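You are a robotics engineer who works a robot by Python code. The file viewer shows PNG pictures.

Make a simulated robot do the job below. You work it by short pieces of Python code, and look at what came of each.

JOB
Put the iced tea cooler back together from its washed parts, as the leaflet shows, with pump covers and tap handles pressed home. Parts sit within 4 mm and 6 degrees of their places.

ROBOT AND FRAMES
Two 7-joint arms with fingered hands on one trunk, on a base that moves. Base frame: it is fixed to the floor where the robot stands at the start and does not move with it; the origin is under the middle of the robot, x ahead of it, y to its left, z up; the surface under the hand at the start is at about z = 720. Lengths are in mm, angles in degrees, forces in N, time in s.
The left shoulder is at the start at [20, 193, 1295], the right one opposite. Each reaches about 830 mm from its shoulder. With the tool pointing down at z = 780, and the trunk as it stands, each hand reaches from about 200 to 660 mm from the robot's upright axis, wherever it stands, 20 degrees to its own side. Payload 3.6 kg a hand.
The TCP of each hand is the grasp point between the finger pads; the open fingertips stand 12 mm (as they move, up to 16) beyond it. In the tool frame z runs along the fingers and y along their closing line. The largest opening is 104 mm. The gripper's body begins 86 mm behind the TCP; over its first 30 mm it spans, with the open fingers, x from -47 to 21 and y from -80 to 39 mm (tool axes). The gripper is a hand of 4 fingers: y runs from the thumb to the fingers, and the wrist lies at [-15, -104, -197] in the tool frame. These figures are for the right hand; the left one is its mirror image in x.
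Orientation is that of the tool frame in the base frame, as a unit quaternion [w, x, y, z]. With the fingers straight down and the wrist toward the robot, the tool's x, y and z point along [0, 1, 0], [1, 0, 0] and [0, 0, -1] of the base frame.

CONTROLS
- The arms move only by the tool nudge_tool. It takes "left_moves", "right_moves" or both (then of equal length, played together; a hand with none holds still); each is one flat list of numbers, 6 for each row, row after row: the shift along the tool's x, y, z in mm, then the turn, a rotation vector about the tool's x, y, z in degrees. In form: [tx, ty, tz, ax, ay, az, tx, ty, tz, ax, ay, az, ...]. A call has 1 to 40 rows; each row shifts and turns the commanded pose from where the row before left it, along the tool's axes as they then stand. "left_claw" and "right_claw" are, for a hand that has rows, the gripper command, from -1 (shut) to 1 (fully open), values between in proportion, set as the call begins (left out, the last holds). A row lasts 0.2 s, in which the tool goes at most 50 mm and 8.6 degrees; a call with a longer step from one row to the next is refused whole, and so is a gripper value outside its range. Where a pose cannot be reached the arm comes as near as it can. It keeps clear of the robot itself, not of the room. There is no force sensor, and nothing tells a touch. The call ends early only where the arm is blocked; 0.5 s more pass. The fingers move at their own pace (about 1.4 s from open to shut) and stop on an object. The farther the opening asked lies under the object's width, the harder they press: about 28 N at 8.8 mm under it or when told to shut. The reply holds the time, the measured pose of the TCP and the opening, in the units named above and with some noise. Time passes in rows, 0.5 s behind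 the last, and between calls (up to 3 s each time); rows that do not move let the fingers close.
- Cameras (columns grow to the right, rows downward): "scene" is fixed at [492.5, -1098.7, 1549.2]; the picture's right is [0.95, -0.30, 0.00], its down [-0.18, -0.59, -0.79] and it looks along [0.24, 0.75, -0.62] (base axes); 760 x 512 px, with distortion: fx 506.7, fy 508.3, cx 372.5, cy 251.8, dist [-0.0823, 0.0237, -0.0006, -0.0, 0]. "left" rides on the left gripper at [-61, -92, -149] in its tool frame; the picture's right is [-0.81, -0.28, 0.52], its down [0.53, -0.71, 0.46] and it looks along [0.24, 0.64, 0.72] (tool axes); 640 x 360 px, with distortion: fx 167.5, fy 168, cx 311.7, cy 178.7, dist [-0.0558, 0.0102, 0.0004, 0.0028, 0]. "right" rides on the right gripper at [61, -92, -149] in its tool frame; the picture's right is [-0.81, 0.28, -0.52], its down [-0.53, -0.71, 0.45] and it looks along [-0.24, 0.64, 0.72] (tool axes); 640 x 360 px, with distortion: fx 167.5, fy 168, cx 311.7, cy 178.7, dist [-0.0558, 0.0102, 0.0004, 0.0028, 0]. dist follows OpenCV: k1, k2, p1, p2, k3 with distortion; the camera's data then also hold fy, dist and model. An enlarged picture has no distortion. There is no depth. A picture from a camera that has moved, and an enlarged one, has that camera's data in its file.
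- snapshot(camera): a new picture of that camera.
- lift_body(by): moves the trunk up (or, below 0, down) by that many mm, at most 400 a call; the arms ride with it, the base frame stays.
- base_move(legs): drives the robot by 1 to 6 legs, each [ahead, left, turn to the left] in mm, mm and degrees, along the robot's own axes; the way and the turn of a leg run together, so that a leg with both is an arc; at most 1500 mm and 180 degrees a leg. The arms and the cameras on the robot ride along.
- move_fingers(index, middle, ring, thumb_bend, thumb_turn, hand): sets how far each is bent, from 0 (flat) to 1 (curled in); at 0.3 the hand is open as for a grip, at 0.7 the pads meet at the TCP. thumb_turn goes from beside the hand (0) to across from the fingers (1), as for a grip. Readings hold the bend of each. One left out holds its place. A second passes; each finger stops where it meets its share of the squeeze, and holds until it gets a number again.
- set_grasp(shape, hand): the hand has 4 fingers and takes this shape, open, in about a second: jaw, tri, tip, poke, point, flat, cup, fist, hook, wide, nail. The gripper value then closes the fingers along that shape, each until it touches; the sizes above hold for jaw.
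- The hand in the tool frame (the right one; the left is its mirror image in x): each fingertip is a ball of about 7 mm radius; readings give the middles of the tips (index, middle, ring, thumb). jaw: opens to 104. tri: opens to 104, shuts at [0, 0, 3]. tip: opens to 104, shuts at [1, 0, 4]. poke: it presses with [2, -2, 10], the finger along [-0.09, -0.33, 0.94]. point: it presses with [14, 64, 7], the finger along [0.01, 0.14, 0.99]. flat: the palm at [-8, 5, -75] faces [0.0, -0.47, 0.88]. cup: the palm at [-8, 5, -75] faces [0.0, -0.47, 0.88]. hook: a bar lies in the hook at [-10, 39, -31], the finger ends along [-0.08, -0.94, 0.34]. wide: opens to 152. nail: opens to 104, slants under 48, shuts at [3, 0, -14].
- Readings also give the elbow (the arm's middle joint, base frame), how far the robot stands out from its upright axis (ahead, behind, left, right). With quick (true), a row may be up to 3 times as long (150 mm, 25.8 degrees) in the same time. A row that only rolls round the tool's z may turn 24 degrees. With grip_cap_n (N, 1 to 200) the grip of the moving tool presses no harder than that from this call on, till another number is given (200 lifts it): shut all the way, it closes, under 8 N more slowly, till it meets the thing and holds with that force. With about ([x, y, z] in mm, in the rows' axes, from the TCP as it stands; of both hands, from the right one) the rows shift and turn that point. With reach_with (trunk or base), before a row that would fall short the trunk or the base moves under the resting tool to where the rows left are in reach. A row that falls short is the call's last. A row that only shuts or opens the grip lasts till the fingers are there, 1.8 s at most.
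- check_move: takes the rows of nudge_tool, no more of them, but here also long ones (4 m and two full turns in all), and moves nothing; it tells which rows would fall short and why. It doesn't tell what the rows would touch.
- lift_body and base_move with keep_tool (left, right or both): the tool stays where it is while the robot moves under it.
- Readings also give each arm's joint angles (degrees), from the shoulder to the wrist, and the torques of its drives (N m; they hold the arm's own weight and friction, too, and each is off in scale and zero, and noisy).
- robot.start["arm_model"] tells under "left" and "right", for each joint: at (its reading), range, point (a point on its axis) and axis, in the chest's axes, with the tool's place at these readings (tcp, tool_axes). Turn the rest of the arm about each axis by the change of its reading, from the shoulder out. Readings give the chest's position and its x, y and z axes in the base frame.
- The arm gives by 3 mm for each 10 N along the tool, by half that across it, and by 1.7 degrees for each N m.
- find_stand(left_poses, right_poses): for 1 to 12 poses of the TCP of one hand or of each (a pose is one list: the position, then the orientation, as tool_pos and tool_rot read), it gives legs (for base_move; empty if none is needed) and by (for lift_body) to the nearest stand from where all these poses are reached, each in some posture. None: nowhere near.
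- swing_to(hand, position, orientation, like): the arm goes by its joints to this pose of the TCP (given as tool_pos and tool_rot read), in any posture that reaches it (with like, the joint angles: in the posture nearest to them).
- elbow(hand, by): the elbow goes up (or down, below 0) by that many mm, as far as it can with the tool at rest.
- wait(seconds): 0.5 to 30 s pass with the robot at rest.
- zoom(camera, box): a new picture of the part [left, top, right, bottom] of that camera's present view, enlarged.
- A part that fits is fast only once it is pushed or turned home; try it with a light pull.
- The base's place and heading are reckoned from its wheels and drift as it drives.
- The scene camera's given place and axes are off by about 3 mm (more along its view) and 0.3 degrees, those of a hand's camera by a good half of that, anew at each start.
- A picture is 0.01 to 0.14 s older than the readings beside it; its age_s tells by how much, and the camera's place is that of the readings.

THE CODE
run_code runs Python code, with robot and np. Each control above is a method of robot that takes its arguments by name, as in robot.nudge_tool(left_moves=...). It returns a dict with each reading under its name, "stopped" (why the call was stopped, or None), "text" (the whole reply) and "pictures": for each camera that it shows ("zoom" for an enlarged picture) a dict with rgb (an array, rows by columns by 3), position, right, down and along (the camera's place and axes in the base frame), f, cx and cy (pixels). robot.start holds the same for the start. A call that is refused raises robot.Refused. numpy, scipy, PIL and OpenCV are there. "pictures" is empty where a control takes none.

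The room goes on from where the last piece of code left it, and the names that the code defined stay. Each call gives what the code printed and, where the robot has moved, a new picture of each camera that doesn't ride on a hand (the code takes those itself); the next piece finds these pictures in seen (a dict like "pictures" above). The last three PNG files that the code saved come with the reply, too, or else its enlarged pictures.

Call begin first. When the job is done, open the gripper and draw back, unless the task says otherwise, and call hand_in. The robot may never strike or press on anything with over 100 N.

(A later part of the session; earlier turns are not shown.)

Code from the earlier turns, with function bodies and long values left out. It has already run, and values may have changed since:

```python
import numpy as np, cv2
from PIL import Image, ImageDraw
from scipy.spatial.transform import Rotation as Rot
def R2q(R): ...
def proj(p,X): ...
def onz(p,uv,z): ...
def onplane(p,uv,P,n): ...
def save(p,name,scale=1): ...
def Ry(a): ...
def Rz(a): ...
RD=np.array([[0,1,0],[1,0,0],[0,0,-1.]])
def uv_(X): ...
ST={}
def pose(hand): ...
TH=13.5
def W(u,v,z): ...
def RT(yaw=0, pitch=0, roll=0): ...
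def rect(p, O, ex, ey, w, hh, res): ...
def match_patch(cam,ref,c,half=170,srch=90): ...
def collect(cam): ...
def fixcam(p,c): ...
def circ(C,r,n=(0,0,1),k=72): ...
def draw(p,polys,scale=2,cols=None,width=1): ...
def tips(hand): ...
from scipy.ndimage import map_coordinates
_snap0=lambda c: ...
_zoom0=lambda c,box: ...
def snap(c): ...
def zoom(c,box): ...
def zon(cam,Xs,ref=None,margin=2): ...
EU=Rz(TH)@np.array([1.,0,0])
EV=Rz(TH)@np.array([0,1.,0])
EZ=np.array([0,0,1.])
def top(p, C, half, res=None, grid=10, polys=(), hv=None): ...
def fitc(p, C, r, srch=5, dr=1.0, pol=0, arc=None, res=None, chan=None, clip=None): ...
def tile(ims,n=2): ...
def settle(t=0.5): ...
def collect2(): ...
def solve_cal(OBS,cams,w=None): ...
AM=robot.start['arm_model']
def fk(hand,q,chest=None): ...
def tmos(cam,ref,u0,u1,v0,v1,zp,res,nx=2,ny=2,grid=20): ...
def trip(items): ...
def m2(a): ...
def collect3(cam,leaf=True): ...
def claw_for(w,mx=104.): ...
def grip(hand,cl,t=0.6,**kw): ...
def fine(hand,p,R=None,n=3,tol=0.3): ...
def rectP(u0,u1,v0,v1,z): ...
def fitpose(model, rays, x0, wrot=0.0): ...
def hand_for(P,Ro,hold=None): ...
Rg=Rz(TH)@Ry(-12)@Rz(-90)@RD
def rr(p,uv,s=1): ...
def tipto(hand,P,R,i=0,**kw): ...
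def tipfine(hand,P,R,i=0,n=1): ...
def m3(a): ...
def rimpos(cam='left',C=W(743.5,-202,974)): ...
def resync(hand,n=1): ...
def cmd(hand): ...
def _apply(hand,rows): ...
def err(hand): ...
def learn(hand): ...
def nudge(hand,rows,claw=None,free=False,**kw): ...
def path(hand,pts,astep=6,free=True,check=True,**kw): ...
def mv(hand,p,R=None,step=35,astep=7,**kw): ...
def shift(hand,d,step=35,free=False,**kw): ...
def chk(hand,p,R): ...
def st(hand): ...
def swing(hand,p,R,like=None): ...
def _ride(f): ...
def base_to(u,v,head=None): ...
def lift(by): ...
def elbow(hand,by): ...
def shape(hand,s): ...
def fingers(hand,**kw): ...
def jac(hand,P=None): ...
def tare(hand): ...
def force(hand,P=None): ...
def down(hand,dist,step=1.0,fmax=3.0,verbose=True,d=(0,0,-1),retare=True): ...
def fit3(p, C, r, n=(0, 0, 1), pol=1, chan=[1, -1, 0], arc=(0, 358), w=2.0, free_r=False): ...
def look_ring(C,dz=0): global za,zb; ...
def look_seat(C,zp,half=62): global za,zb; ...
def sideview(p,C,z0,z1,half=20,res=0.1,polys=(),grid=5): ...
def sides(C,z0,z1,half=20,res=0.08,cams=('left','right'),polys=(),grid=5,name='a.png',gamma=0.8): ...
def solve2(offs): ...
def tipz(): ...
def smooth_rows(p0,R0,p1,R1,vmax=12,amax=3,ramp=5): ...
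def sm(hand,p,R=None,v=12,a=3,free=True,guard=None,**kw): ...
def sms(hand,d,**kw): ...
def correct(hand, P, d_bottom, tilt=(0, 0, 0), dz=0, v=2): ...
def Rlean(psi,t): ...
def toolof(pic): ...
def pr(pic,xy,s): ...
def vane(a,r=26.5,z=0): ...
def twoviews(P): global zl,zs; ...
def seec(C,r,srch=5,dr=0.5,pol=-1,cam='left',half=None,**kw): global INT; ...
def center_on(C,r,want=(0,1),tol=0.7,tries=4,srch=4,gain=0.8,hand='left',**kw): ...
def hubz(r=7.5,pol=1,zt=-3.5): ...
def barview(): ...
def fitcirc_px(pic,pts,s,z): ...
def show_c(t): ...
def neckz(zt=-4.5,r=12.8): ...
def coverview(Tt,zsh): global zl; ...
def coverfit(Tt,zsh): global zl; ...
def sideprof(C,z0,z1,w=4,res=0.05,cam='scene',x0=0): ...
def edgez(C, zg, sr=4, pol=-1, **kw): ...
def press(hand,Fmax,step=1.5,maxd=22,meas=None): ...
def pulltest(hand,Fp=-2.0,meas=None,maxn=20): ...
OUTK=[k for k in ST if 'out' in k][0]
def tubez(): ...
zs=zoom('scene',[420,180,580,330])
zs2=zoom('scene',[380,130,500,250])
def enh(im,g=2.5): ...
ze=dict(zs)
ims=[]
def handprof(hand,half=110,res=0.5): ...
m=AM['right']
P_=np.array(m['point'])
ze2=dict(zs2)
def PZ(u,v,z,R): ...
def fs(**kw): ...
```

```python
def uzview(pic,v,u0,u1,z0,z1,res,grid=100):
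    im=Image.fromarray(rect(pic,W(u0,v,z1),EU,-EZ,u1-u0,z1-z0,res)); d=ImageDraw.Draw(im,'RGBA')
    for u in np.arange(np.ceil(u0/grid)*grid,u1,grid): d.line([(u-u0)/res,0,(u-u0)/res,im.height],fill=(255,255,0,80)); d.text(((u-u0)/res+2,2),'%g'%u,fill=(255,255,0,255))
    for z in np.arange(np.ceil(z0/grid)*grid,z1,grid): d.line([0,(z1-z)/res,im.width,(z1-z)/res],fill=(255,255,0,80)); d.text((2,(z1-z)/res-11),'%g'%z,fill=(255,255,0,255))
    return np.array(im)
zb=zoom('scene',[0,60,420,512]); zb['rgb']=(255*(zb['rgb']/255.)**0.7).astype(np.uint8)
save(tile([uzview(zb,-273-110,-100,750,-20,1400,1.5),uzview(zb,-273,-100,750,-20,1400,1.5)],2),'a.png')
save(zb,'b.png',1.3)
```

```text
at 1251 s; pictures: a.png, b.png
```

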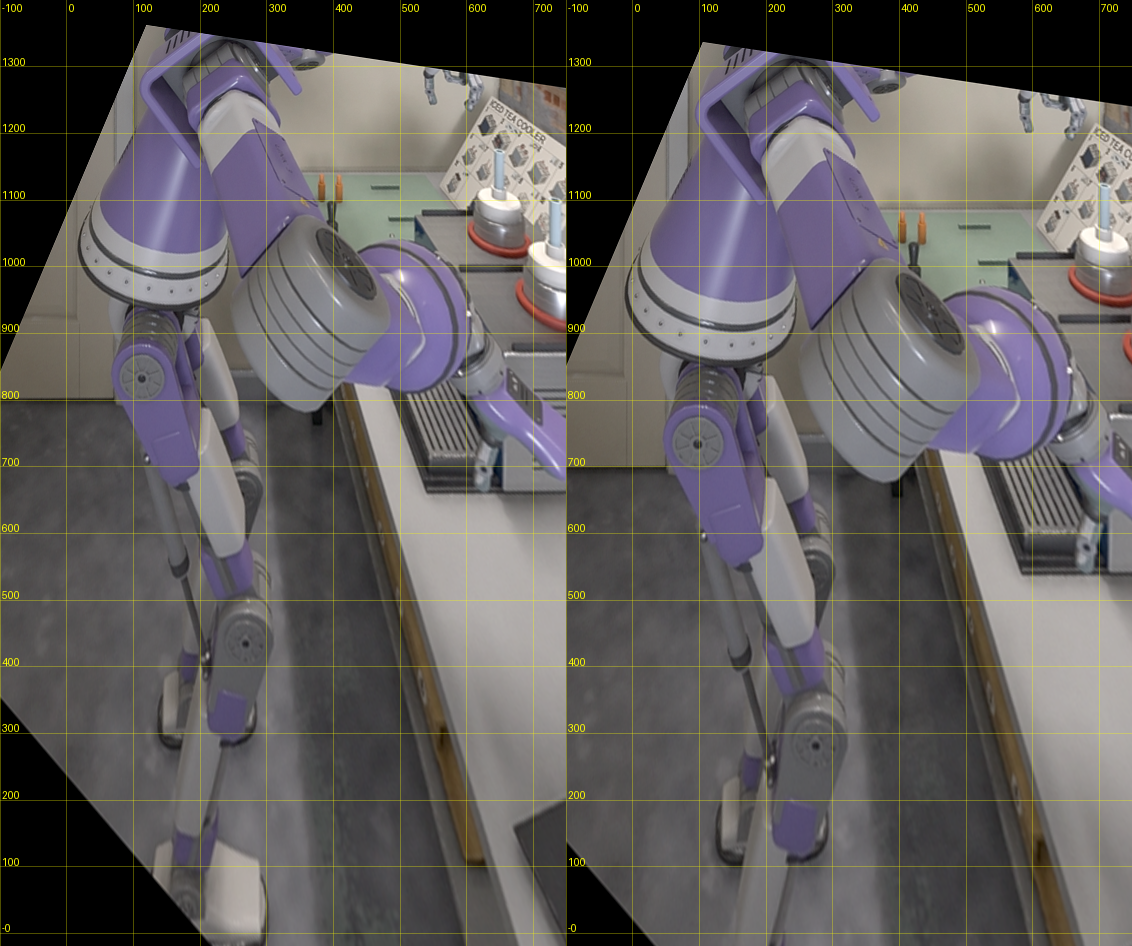

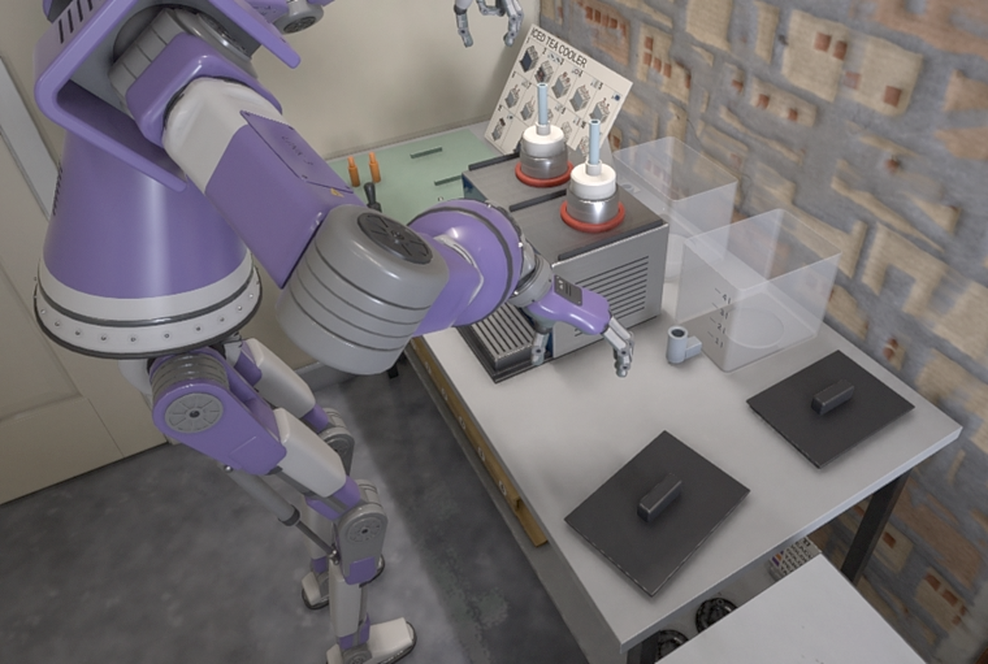

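```python
mv('right',W(470,-600,860),RT(-10,-12),step=20); st('right')
pr_=snap('right'); pr_['rgb']=(255*(pr_['rgb']/255.)**0.6).astype(np.uint8); save(pr_,'a.png',2.2)
zc=zoom('scene',[200,260,560,512]); zc['rgb']=(255*(zc['rgb']/255.)**0.6).astype(np.uint8); save(zc,'b.png',1.6)
```

```text
right [ 469.8 -600.1  860.6] err [-0.1 -0.   0.4] [-0.2  0.2  0.2] w 90.1 q [ 42  87 -81 129  20 -48  84] elb [ 257 -773 1256]
at 1252 s; pictures: scene, a.png, b.png
```

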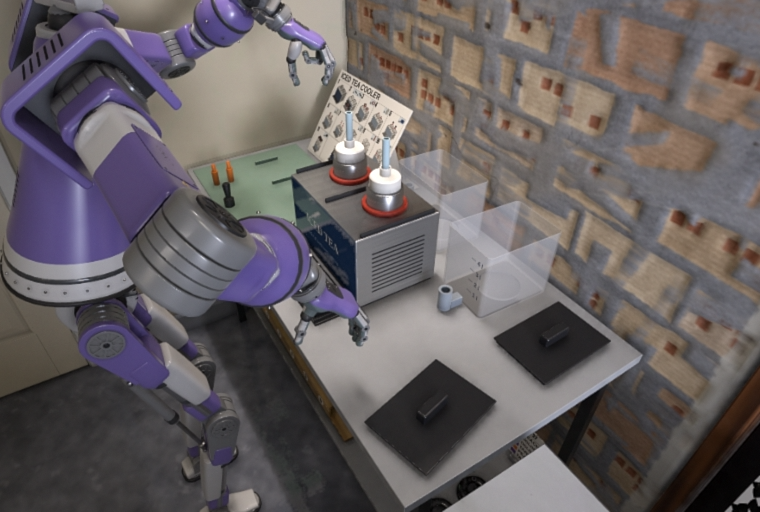

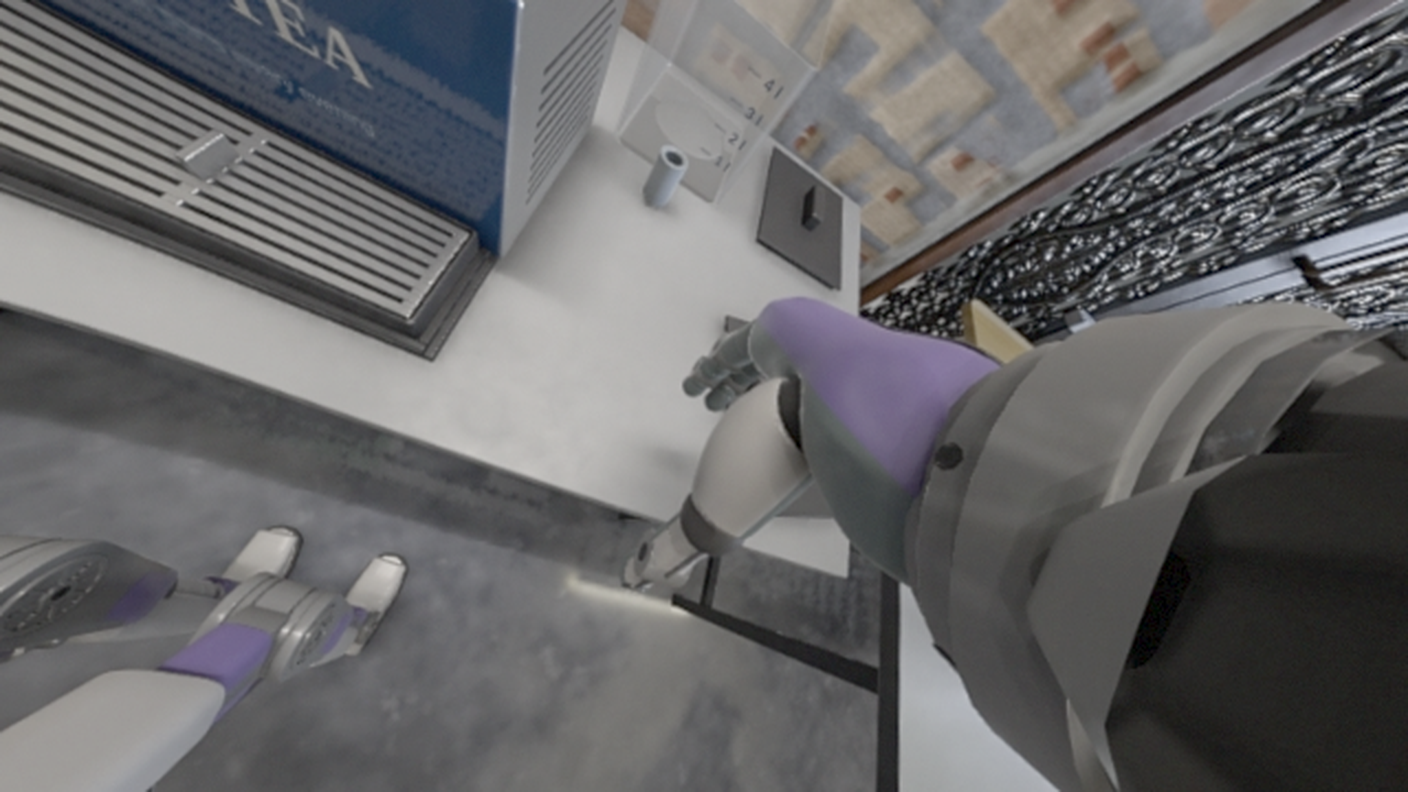

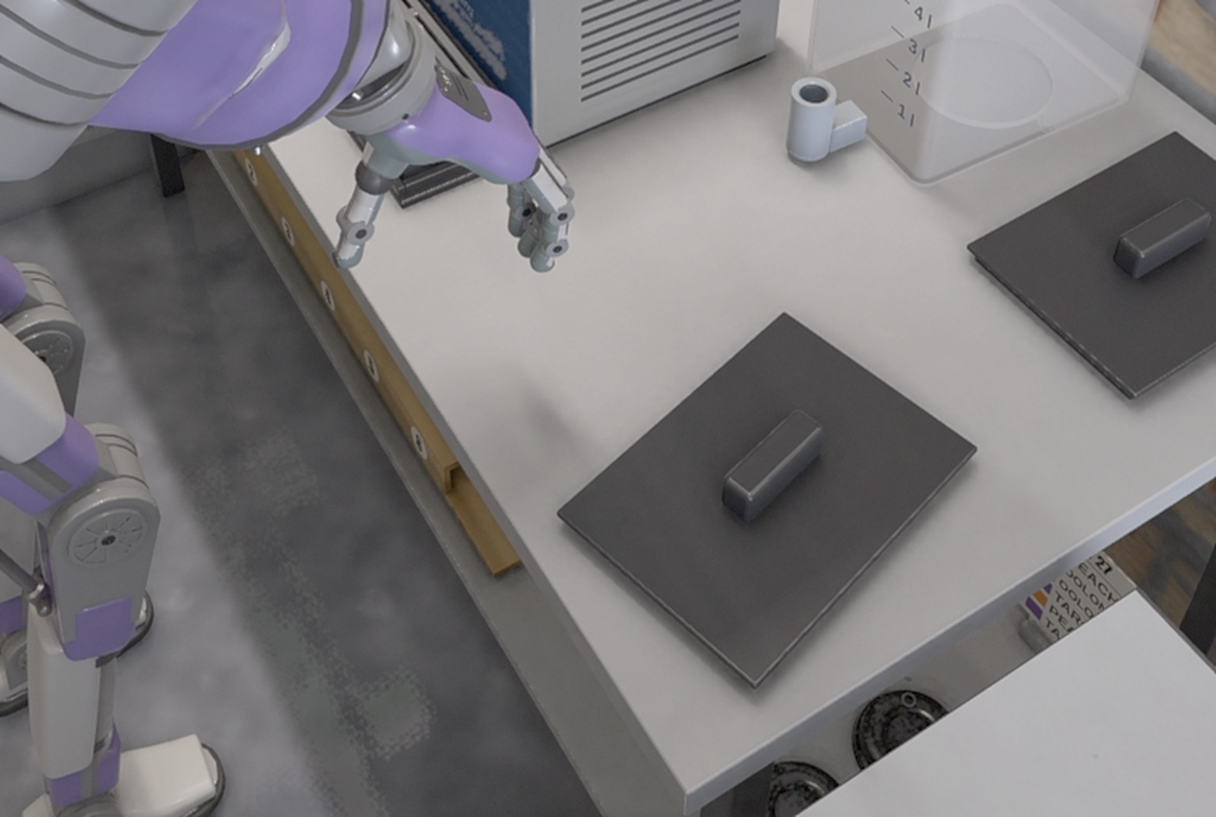

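```python
def px(pic,xy,s): return [(xy[0]+.5)/s-.5,(xy[1]+.5)/s-.5]
print('leg foot',uv_(onz(zc,px(zc,(163,196),1.6),0)),uv_(onz(zc,px(zc,(185,190),1.6),0)))
for U in [470,500,520,550]:
    print(U,uv_(onplane(zc,px(zc,(490,625),1.6),W(U,0,0),EU)),uv_(onplane(zc,px(zc,(215,165),1.6),W(U,0,0),EU)))
print('foot toe',uv_(onz(zc,px(zc,(227,775),1.6),10)), 'knee',uv_(onplane(zc,px(zc,(159,520),1.6),W(0,-273-125,0),EV)))
print('floor edge under table from hand cam',uv_(onz(pr_,px(pr_,(300,400),2.2),0)),uv_(onz(pr_,px(pr_,(300,400),2.2),690)), uv_(pr_['position']))
```

```text
leg foot [509.5 395.6   0. ] [538.6 391.1   0. ]
470 [ 470.  -643.7  520.3] [ 470.  -107.1  506.4]
500 [ 500.  -578.3  395.6] [500.   23.3 380.1]
520 [ 520.  -534.7  312.4] [520.  110.3 295.8]
550 [ 550.  -469.4  187.8] [550.  240.7 169.5]
foot toe [ 304.8 -382.2   10. ] knee [ 306.8 -398.   450.6]
floor edge under table from hand cam [533.2 -45.4   0. ] [ 458.3 -370.3  690. ] [ 421.5 -529.9 1029. ]
at 1252 s; pictures: none, as the robot has not moved
```

```python
path('left',[(W(600,30,1110),RT(-10),25),(W(500,50,1060),RT(0),25)]); st('left')
def RB(yaw,roll): return Rz(TH+yaw)@Ry(-roll)@Rz(90)@RD
grip('right',0.1)
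path('right',[(W(600,-560,1000),RT(10),25)]); st('right'); print(ST[OUTK])
base_to(370,-430); st('left'); st('right'); print(ST[OUTK])
Rg=RB(-2,20)
print(chk('right',W(945,-545,950),Rg)[:300])
```

```text
Traceback (most recent call last):
  File "code185", line 1, in <module>
    path('left',[(W(600,30,1110),RT(-10),25),(W(500,50,1060),RT(0),25)]); st('left')
    ~~~~^^^^^^^^^^^^^^^^^^^^^^^^^^^^^^^^^^^^^^^^^^^^^^^^^^^^^^^^^^^^^^^^
RuntimeError: left hand would fall short: row 11, 12 (row 11: joint 4 at its end (1 is at the shoulder); short by 9.0 mm and 1.0 degrees; the last pose is in reach with the trunk moved by -200.0 mm; with reach_with the robot looks for a place from which the rows are in reach)
left fingertips at the last pose, as now bent (base frame): [[508.0, 164.0, 1057.0], [504.0, 182.0, 1057.0], [462.0, 188.0, 1117.0], [443.0, 158.0, 1058.0]]
at 1252 s; pictures: scene
```

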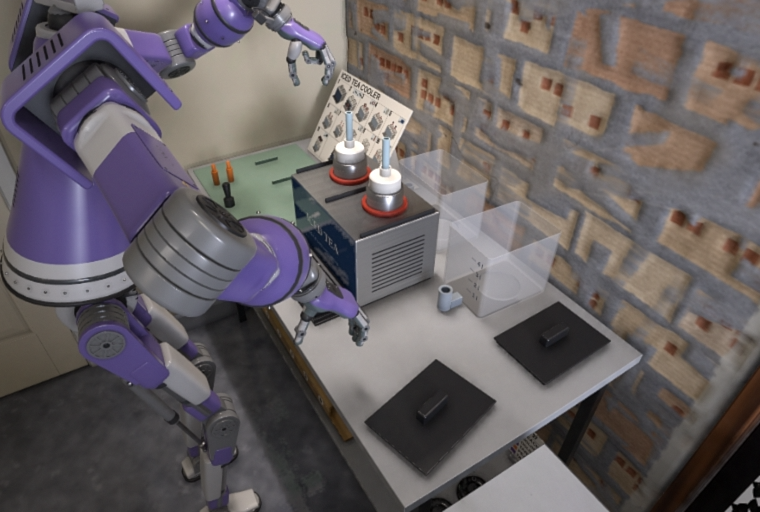

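```python
path('left',[(W(620,30,1110),RT(-10),25),(W(545,90,1050),RT(0),25)]); st('left')
def RB(yaw,roll): return Rz(TH+yaw)@Ry(-roll)@Rz(90)@RD
grip('right',0.1)
path('right',[(W(600,-560,1000),RT(10),25)]); st('right'); print(ST[OUTK])
base_to(370,-430); st('left'); st('right'); print(ST[OUTK])
Rg=RB(-2,20)
print(chk('right',W(945,-545,950),Rg)[:300])
```

```text
left [ 545.9   90.1 1049.1] err [ 0.7  0.1 -0.7] [-0.2  0.  -0. ] w 50.0 q [ 34 111 -45 135  53 -34  59] elb [ 213  221 1386]
grip 83.3 [[6.6, 48.2, 4.2], [-11.1, 48.9, 4.1], [-27.6, 49.7, -0.2], [-0.3, -49.8, 3.1]]
right [ 599.5 -560.1 1002. ] err [-0.4 -0.1  1.5] [-0.2  0.1 -0.1] w 83.3 q [ 58  84 -65 129  48 -51  47] elb [ 284 -773 1266]
[465.0, 260.0, 564.0, 568.0]
base [ 369.3 -427.6] 13.3
left [ 703.6  -68.1 1049.9] err [ 2.4 -1.6 -0.3] [-0.2  0.1 -0. ] w 50.0 q [ 34 111 -45 135  53 -34  59] elb [ 374   64 1387]
right [ 757.2 -718.3 1002.4] err [-0.4 -0.1  1.5] [-0.2  0.1 -0.1] w 83.3 q [ 58  84 -65 129  48 -50  48] elb [ 439 -931 1262]
[465.0, 260.0, 565.0, 567.0]
every row is in reach
right fingertips at the last pose, as now bent (base frame): [[1033.0, -263.0, 943.0], [1048.0, -259.0, 949.0], [1061.0, -255.0, 958.0], [1057.0, -358.0, 946.0]]
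at 1261 s; pictures: scene
```

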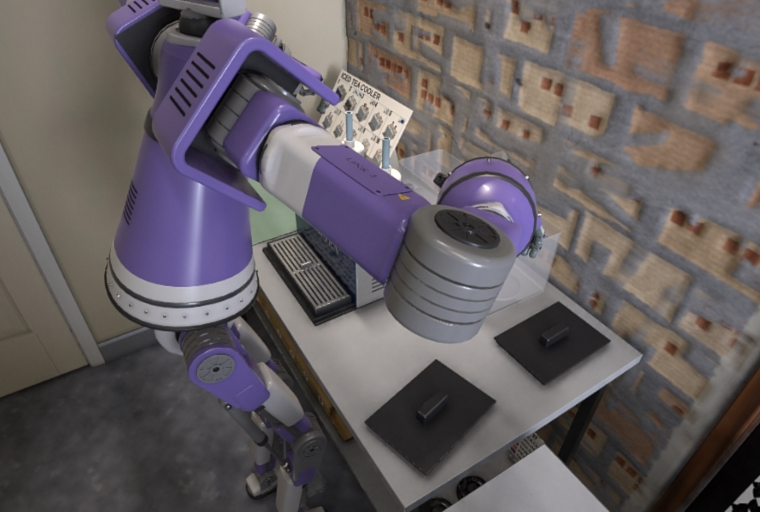

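```python
path('right',[(W(945,-545,950),Rg,20)],astep=6); st('right')
pr_=snap('right'); save(pr_,'a.png',2)
zr=zon('right',np.array([W(u,v,z) for u in (780,1065) for v in (-460,-625) for z in (720,895)]),pr_); ze=dict(zr); ze['rgb']=enh(zr['rgb'],2)
save(tile([top(ze,W(925,-545,720),150,0.4,20,hv=110),top(ze,W(925,-545,895),150,0.4,20,hv=110)],2),'b.png',1.2)
print(chk('right',W(945,-545,832),Rg)[:200])
```

```text
right [ 947.5 -543.8  947.5] err [ 1.9  0.9 -1.9] [-0.2  0.  -0.2] w 83.3 q [ 74  35 -71  70  94 -51 -72] elb [ 636 -777 1178]
every row is in reach
right fingertips at the last pose, as now bent (base frame): [[1032.0, -264.0, 826.0], [1047.0, -259.0, 832.0], [1060.0, -256.0, 841.0], [1056.0, -359.0, 829.0]]
at 1265 s; pictures: scene, a.png, b.png
```

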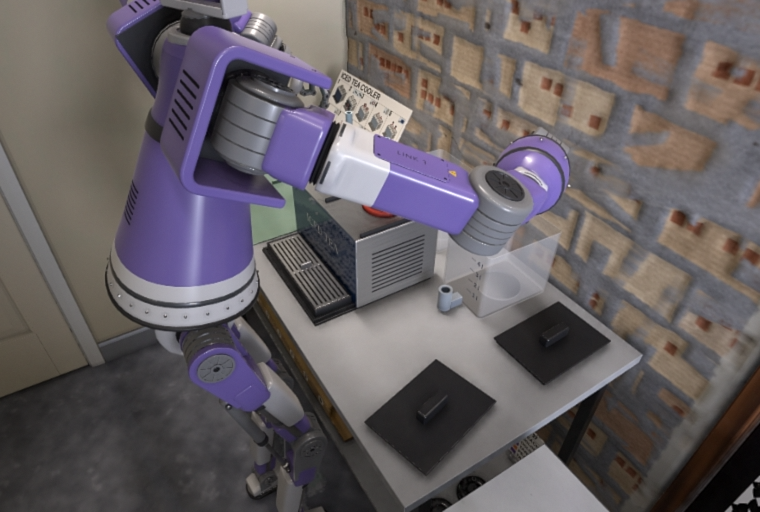

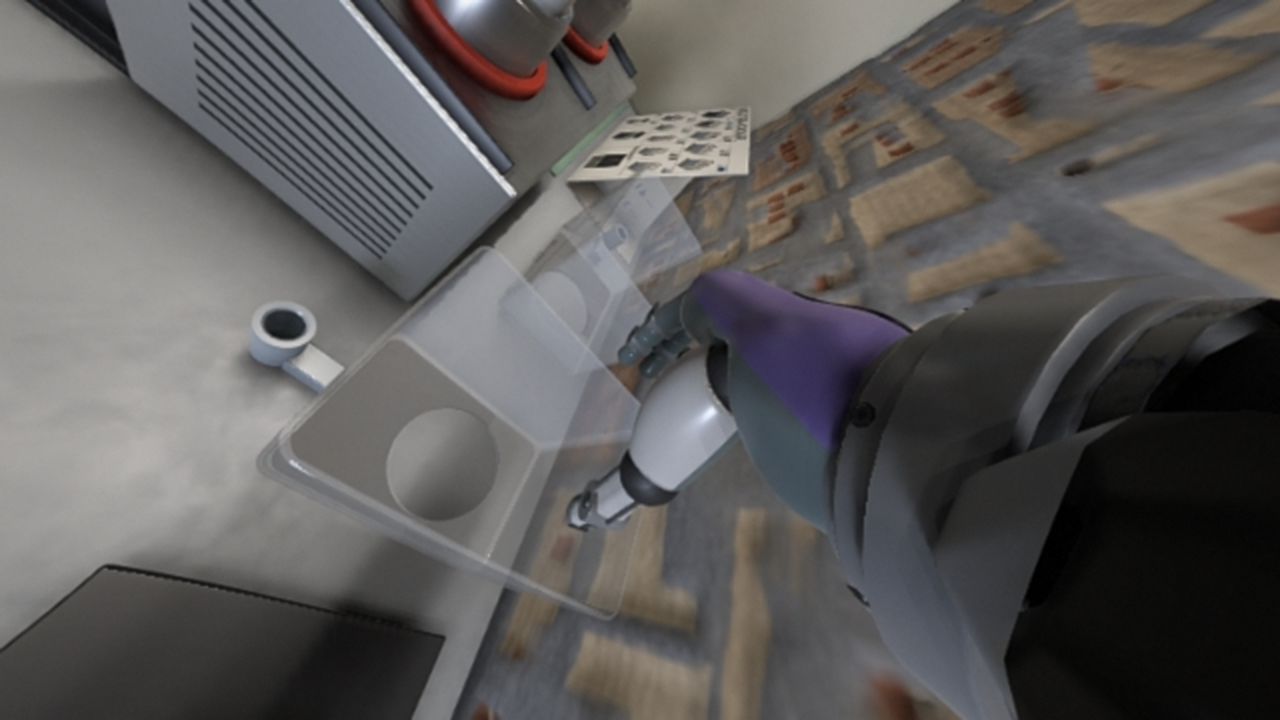

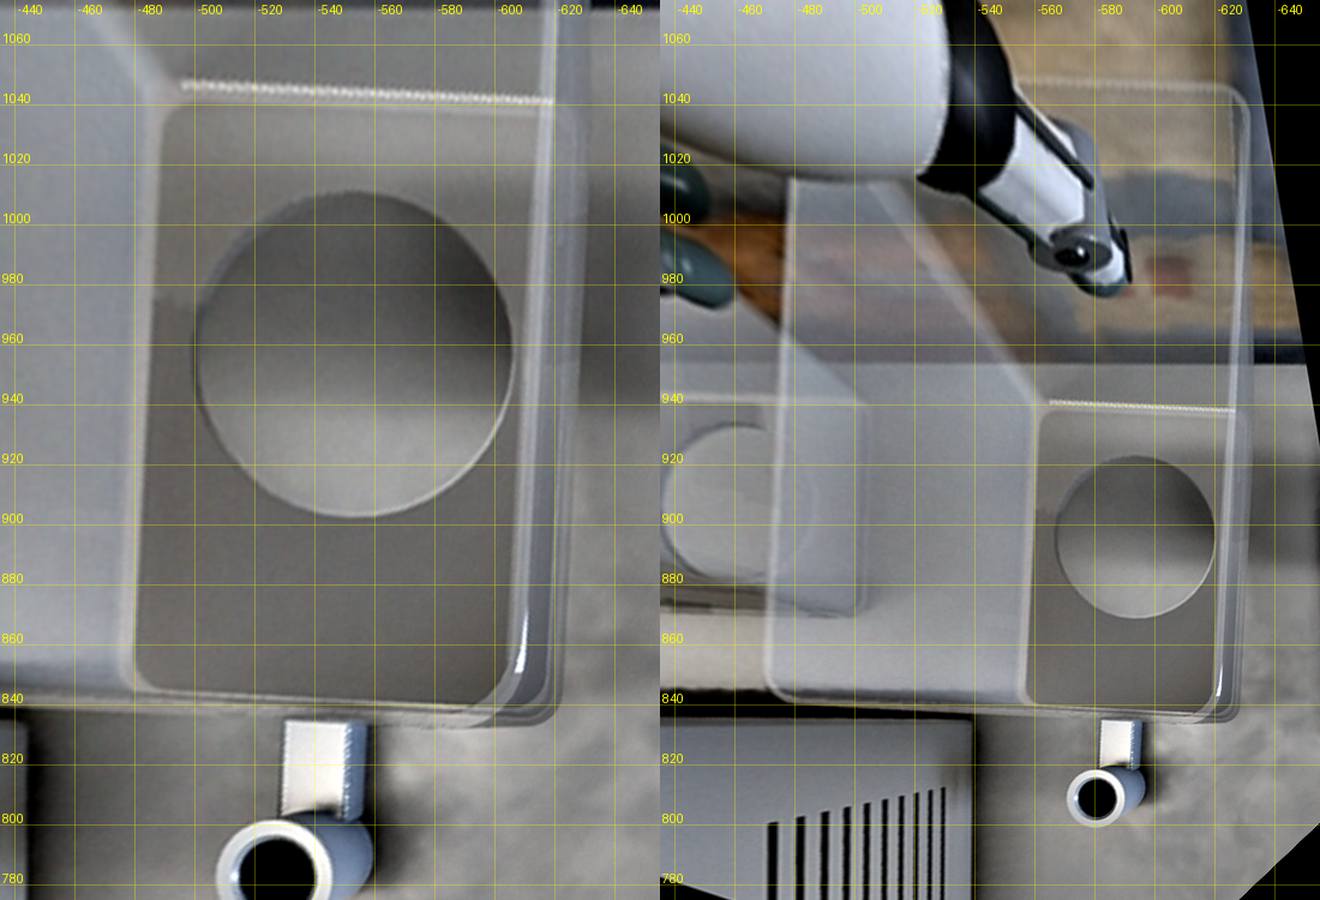

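```python
Rg=RB(-2.5,20)
path('right',[(W(934,-555,930),Rg,10)]); tare('right')
shift('right',[0,0,-50],step=10); print(uv_(force('right'))); tare('right')
shift('right',[0,0,-44],step=8); print(uv_(force('right'))); st('right'); tare('right')
def bowlpics(name='a.png'):
    p,R=pose('right'); zs=zon('scene',np.array([p+W(u,v,z) for u in (-130,130) for v in (-80,80) for z in (-130,90)]))
    pr_=snap('right'); save(tile([cv2.resize(zs['rgb'],None,fx=1.2,fy=1.2),cv2.resize(pr_['rgb'],None,fx=1.5,fy=1.5)],1),name)
for cl in [0.25,0.35,0.45]:
    grip('right',cl,t=0.8,grip_cap_n=200); print(uv_(force('right')))
bowlpics()
```

```text
[0.8 0.3 0.2]
[-1.2 -1.   3.7]
right [ 933.4 -555.9  835.1] err [-0.8 -1.  -0.8] [-0.   0.1 -0.1] w 83.3 q [ 63  29 -68  57  96 -44 -88] elb [ 618 -751 1123]
grip 95.1 [[6.2, 54.9, 4.3], [-10.3, 55.0, 4.0], [-27.2, 55.0, 0.3], [-0.1, -55.1, 2.5]]
[ 0.4  0.1 -1. ]
grip 104.7 [[6.0, 58.2, 3.4], [-11.5, 58.5, 3.7], [-27.3, 58.5, -0.2], [-0.2, -58.8, 1.9]]
[ 0.9  0.3 -1.7]
grip 114.6 [[5.9, 61.2, 0.5], [-11.1, 60.6, 2.7], [-27.7, 62.9, -1.3], [-0.7, -61.7, 0.2]]
[ 1.8  2.5 -1.9]
at 1273 s; pictures: scene, a.png
```

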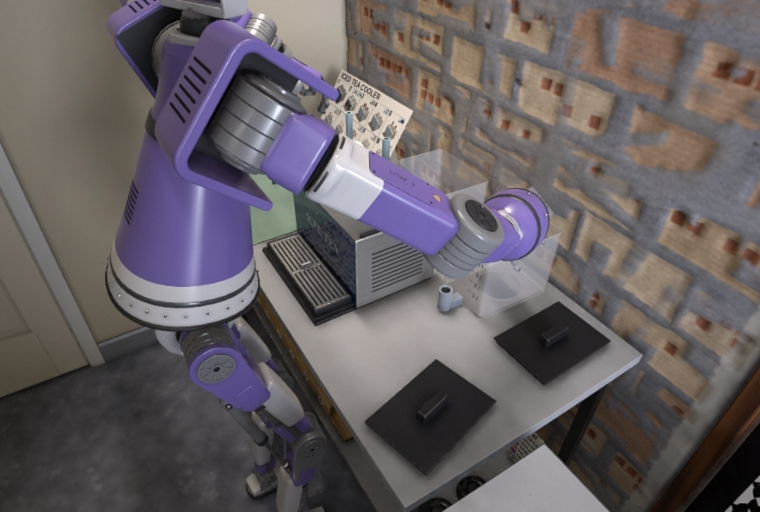

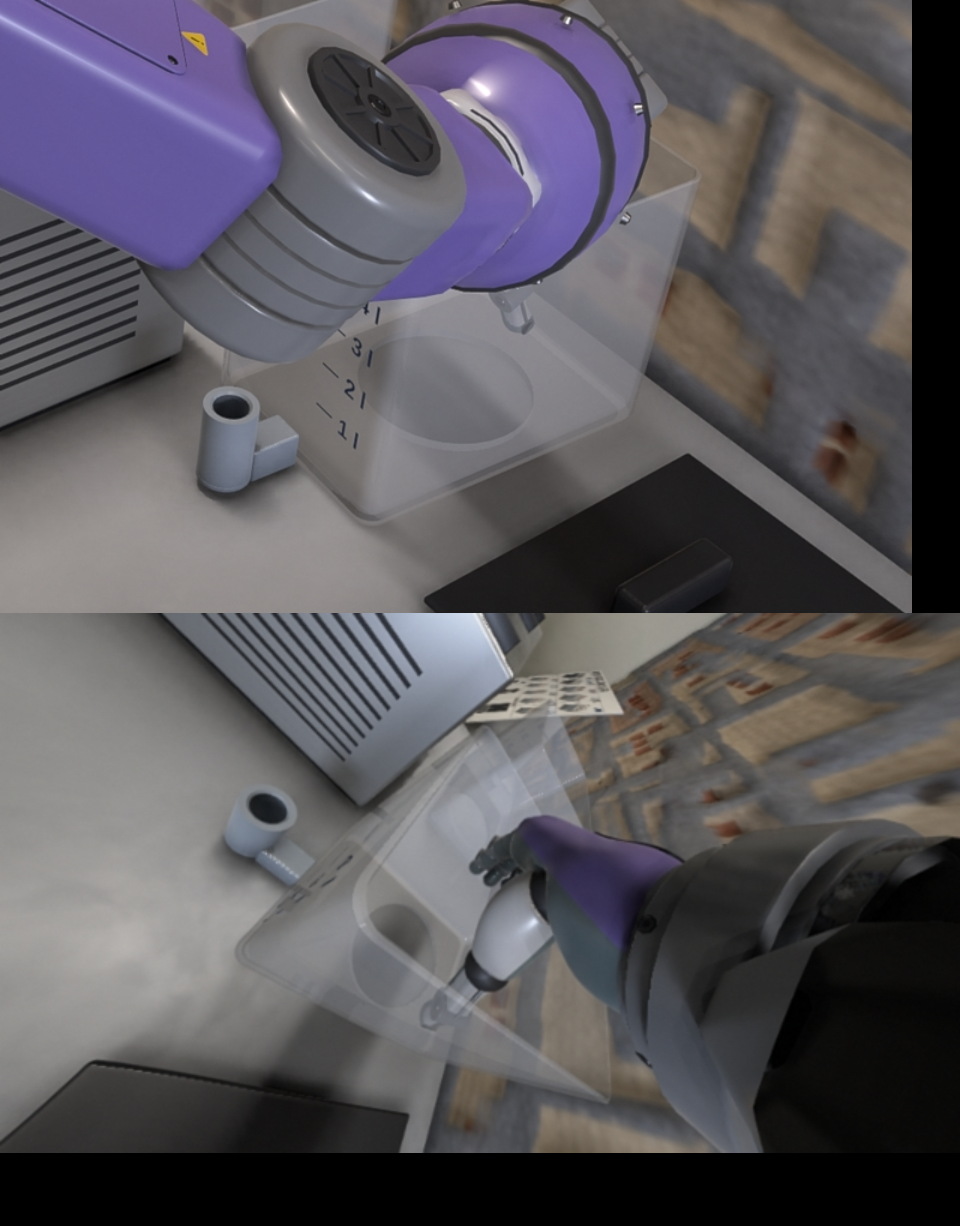

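```python
for cl in [0.55,0.65,0.8]:
    grip('right',cl,t=0.8); print(uv_(force('right')),ST['right_bend'],uv_(err('right')[0]))
bowlpics()
```

```text
grip 122.1 [[5.8, 63.8, -0.6], [-10.1, 60.8, 0.7], [-27.6, 66.3, -3.3], [0.3, -58.9, -0.7]]
[ 0.8  0.1 -2.4] [0.28, 0.29, 0.26, 0.18, 1.0] [-1.5 -1.6 -1. ]
grip 111.4 [[6.0, 68.7, -4.3], [-10.7, 63.1, 0.0], [-27.5, 68.7, -6.5], [-0.3, -60.0, 0.7]]
[ 1.3  2.9 -1.8] [0.24, 0.28, 0.24, 0.32, 0.95] [-1.6  0.1 -0.4]
grip 130.1 [[6.4, 72.6, -5.9], [-10.6, 65.5, -2.5], [-26.3, 73.3, -8.8], [-0.8, -57.3, -0.2]]
[ 1.5  1.9 -3.3] [0.22, 0.27, 0.21, 0.13, 1.0] [-0.9 -0.6 -0.1]
at 1281 s; pictures: scene, a.png
```

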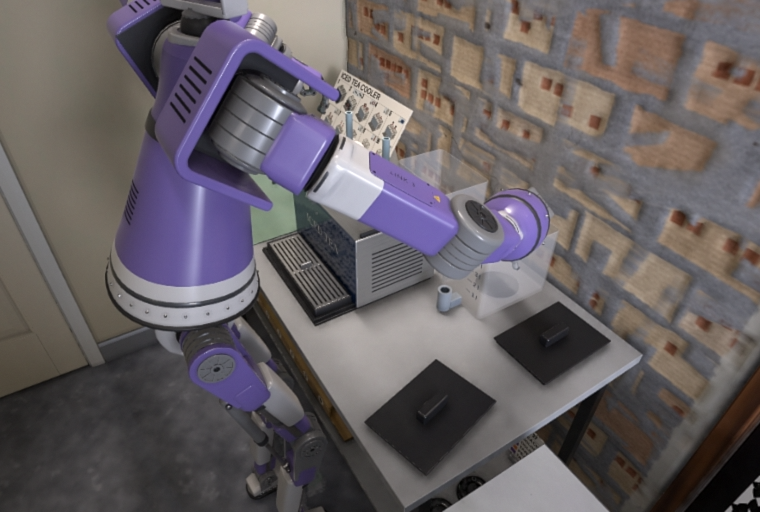

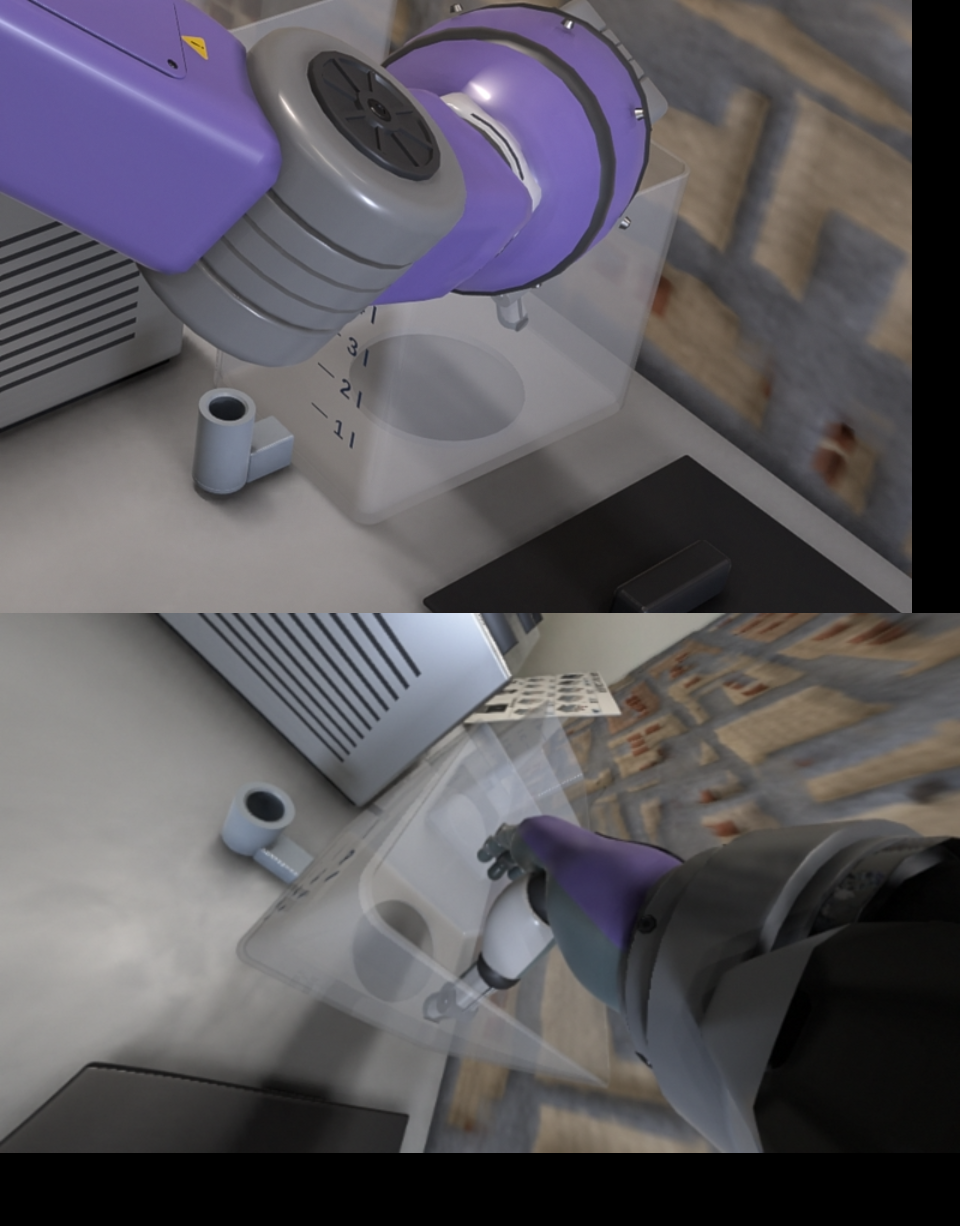

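```python
def tappic():
    return zon('scene',np.array([W(u,v,z) for u in (780,1060) for v in (-470,-625) for z in (715,800)]))
t0=tappic(); tare('right')
for k in range(4):
    shift('right',[0,0,3],step=1.5,check=False); print(uv_(force('right')),ST['right_fingertips'],pose('right')[0][2])
t1=tappic(); settle(5); t2=tappic(); print(uv_(force('right')),ST['right_fingertips'])
save(tile([t0['rgb'],t1['rgb'],t2['rgb']],2),'a.png')
```

```text
[-1.   0.1 -3.1] [[6.3, 71.5, -6.3], [-10.6, 65.5, -2.5], [-26.3, 73.3, -8.8], [-0.8, -57.3, -0.2]] 838.7
[-0.5 -1.1 -3.6] [[6.3, 71.5, -6.3], [-10.6, 65.5, -2.5], [-26.3, 73.3, -8.8], [-0.1, -58.4, 0.1]] 841.4
[-0.9 -1.1 -2.3] [[6.3, 71.5, -6.3], [-11.6, 65.1, -3.0], [-26.3, 73.3, -8.8], [-0.1, -58.4, 0.1]] 844.8
[-0.5 -0.6 -2.5] [[6.3, 71.5, -6.3], [-10.5, 66.3, -3.8], [-26.9, 75.3, -10.2], [1.0, -59.6, 0.8]] 847.6
[-0.3 -1.2 -1.9] [[6.3, 71.5, -6.3], [-10.5, 66.3, -3.8], [-26.9, 75.3, -10.2], [0.6, -59.1, -0.7]]
at 1289 s; pictures: scene, a.png
```

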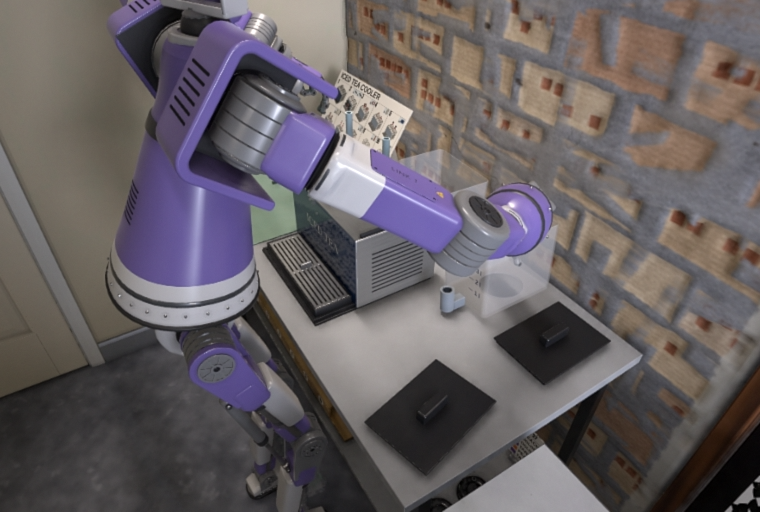

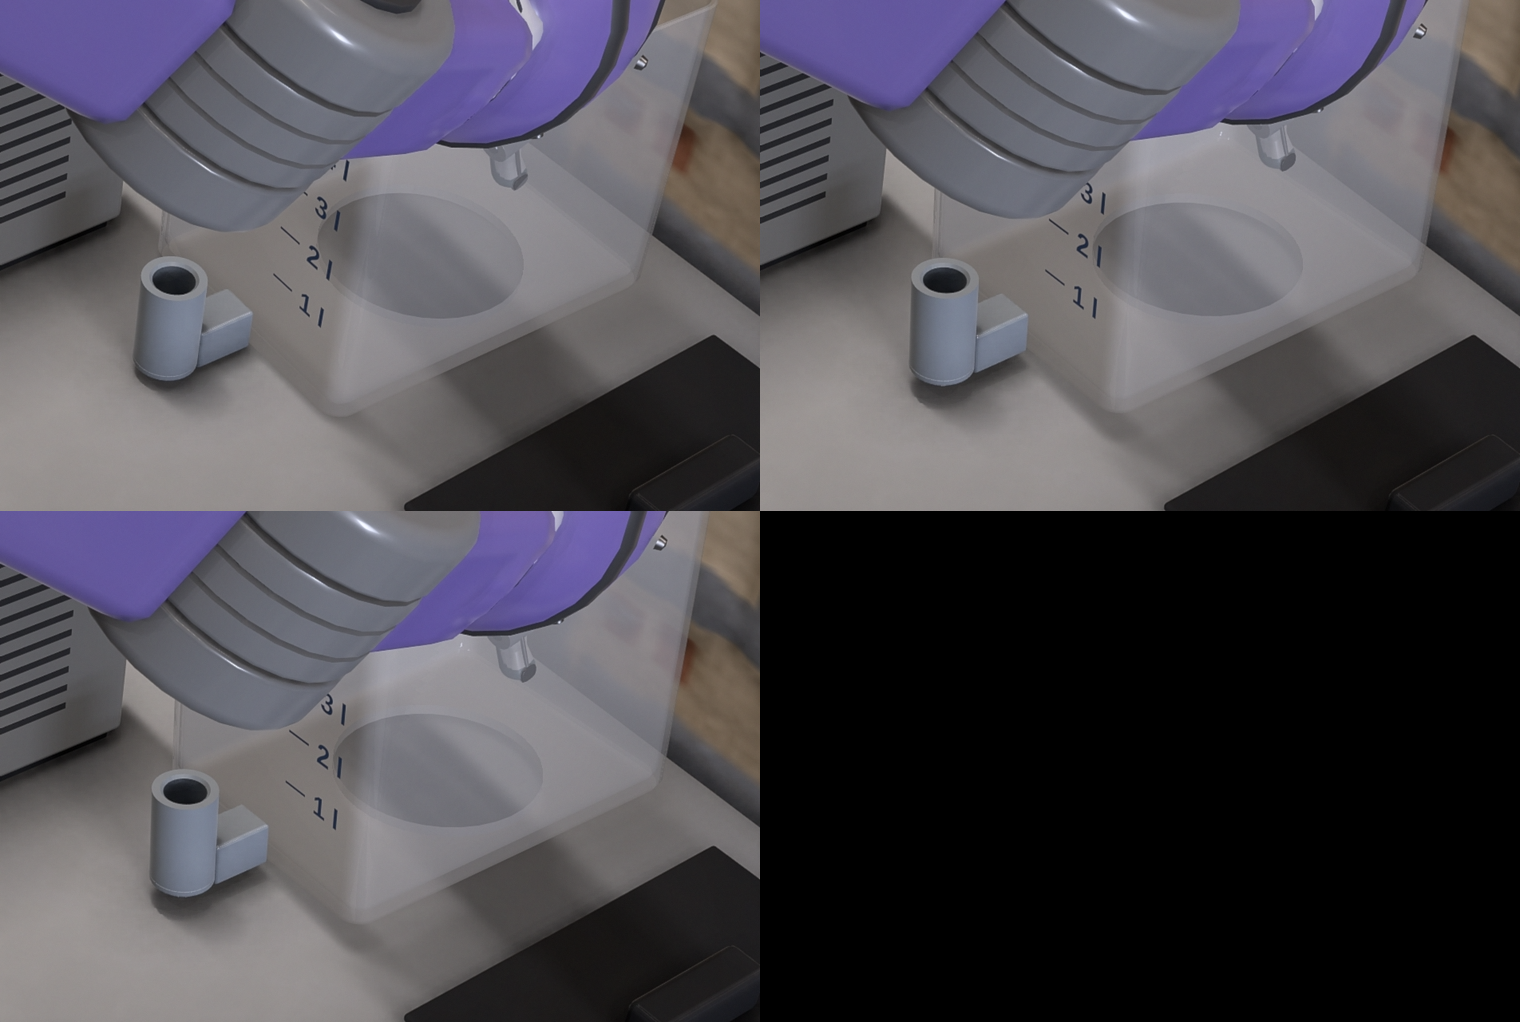

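```python
def rrect(x0,x1,y0,y1,r,z,n=6,m=10):
    P=[]
    for (cx,cy,a0) in [(x1-r,y1-r,0),(x0+r,y1-r,90),(x0+r,y0+r,180),(x1-r,y0+r,270)]:
        for a in np.radians(np.linspace(a0,a0+90,n)): P.append([cx+r*np.cos(a),cy+r*np.sin(a),z])
    P.append(P[0]); P=np.array(P); out=[]
    for a,b in zip(P[:-1],P[1:]):
        k=max(1,int(np.linalg.norm(b-a)/m)); out+=[a+(b-a)*i/k for i in range(k)]
    return np.array(out+[P[0]])
BH=178.
def bowl_model(H=None,tz=55.,tx=-162.):
    H=H or BH
    return dict(rim=rrect(-118.5,88.5,-73.5,73.5,11,H),floor=rrect(-120,90,-75,75,12,0),hole=circ([0,0,2],53.7),tap=circ([tx,0,tz],16.2,k=36),bore=circ([tx,0,tz],10.7,k=30))
def bpose(x): return W(*x[:3]),Rz(TH)@Rot.from_rotvec(np.radians(x[3:6])).as_matrix()
def bpolys(x,M=None):
    C,R=bpose(x); M=M or bowl_model(); return [C+P@R.T for P in M.values()]
# geometry from the two pictures of the bowl at rest
def prep(pic,sig):
    g=cv2.GaussianBlur(pic['rgb'].astype(np.float32).mean(2),(0,0),sig); gy,gx=np.gradient(g); return gx,gy,np.percentile(np.hypot(gx,gy),85)
def escore(pic,pp,polys,wts):
    gx,gy,cl=pp; s=0; H_,W_=gx.shape
    for P,w in zip(polys,wts):
        if not w: continue
        uv=proj(pic,P); t=np.gradient(uv,axis=0); t/=np.linalg.norm(t,axis=1)[:,None]+1e-9
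        a=[uv[:,1],uv[:,0]]; v=map_coordinates(gx,a,order=1)*t[:,1]-map_coordinates(gy,a,order=1)*t[:,0]
        s+=w*np.tanh(np.abs(v)/cl/1.5).mean()
    return s
x0=[957,-553,720,0,0,-2.5]
save(draw(zr,bpolys(x0),2),'a.png')
x1=[965,-547,720,0,0,-2.2]; save(draw(zs,bpolys(x1),1.6),'b.png')
```

```text
at 1289 s; pictures: a.png, b.png
```

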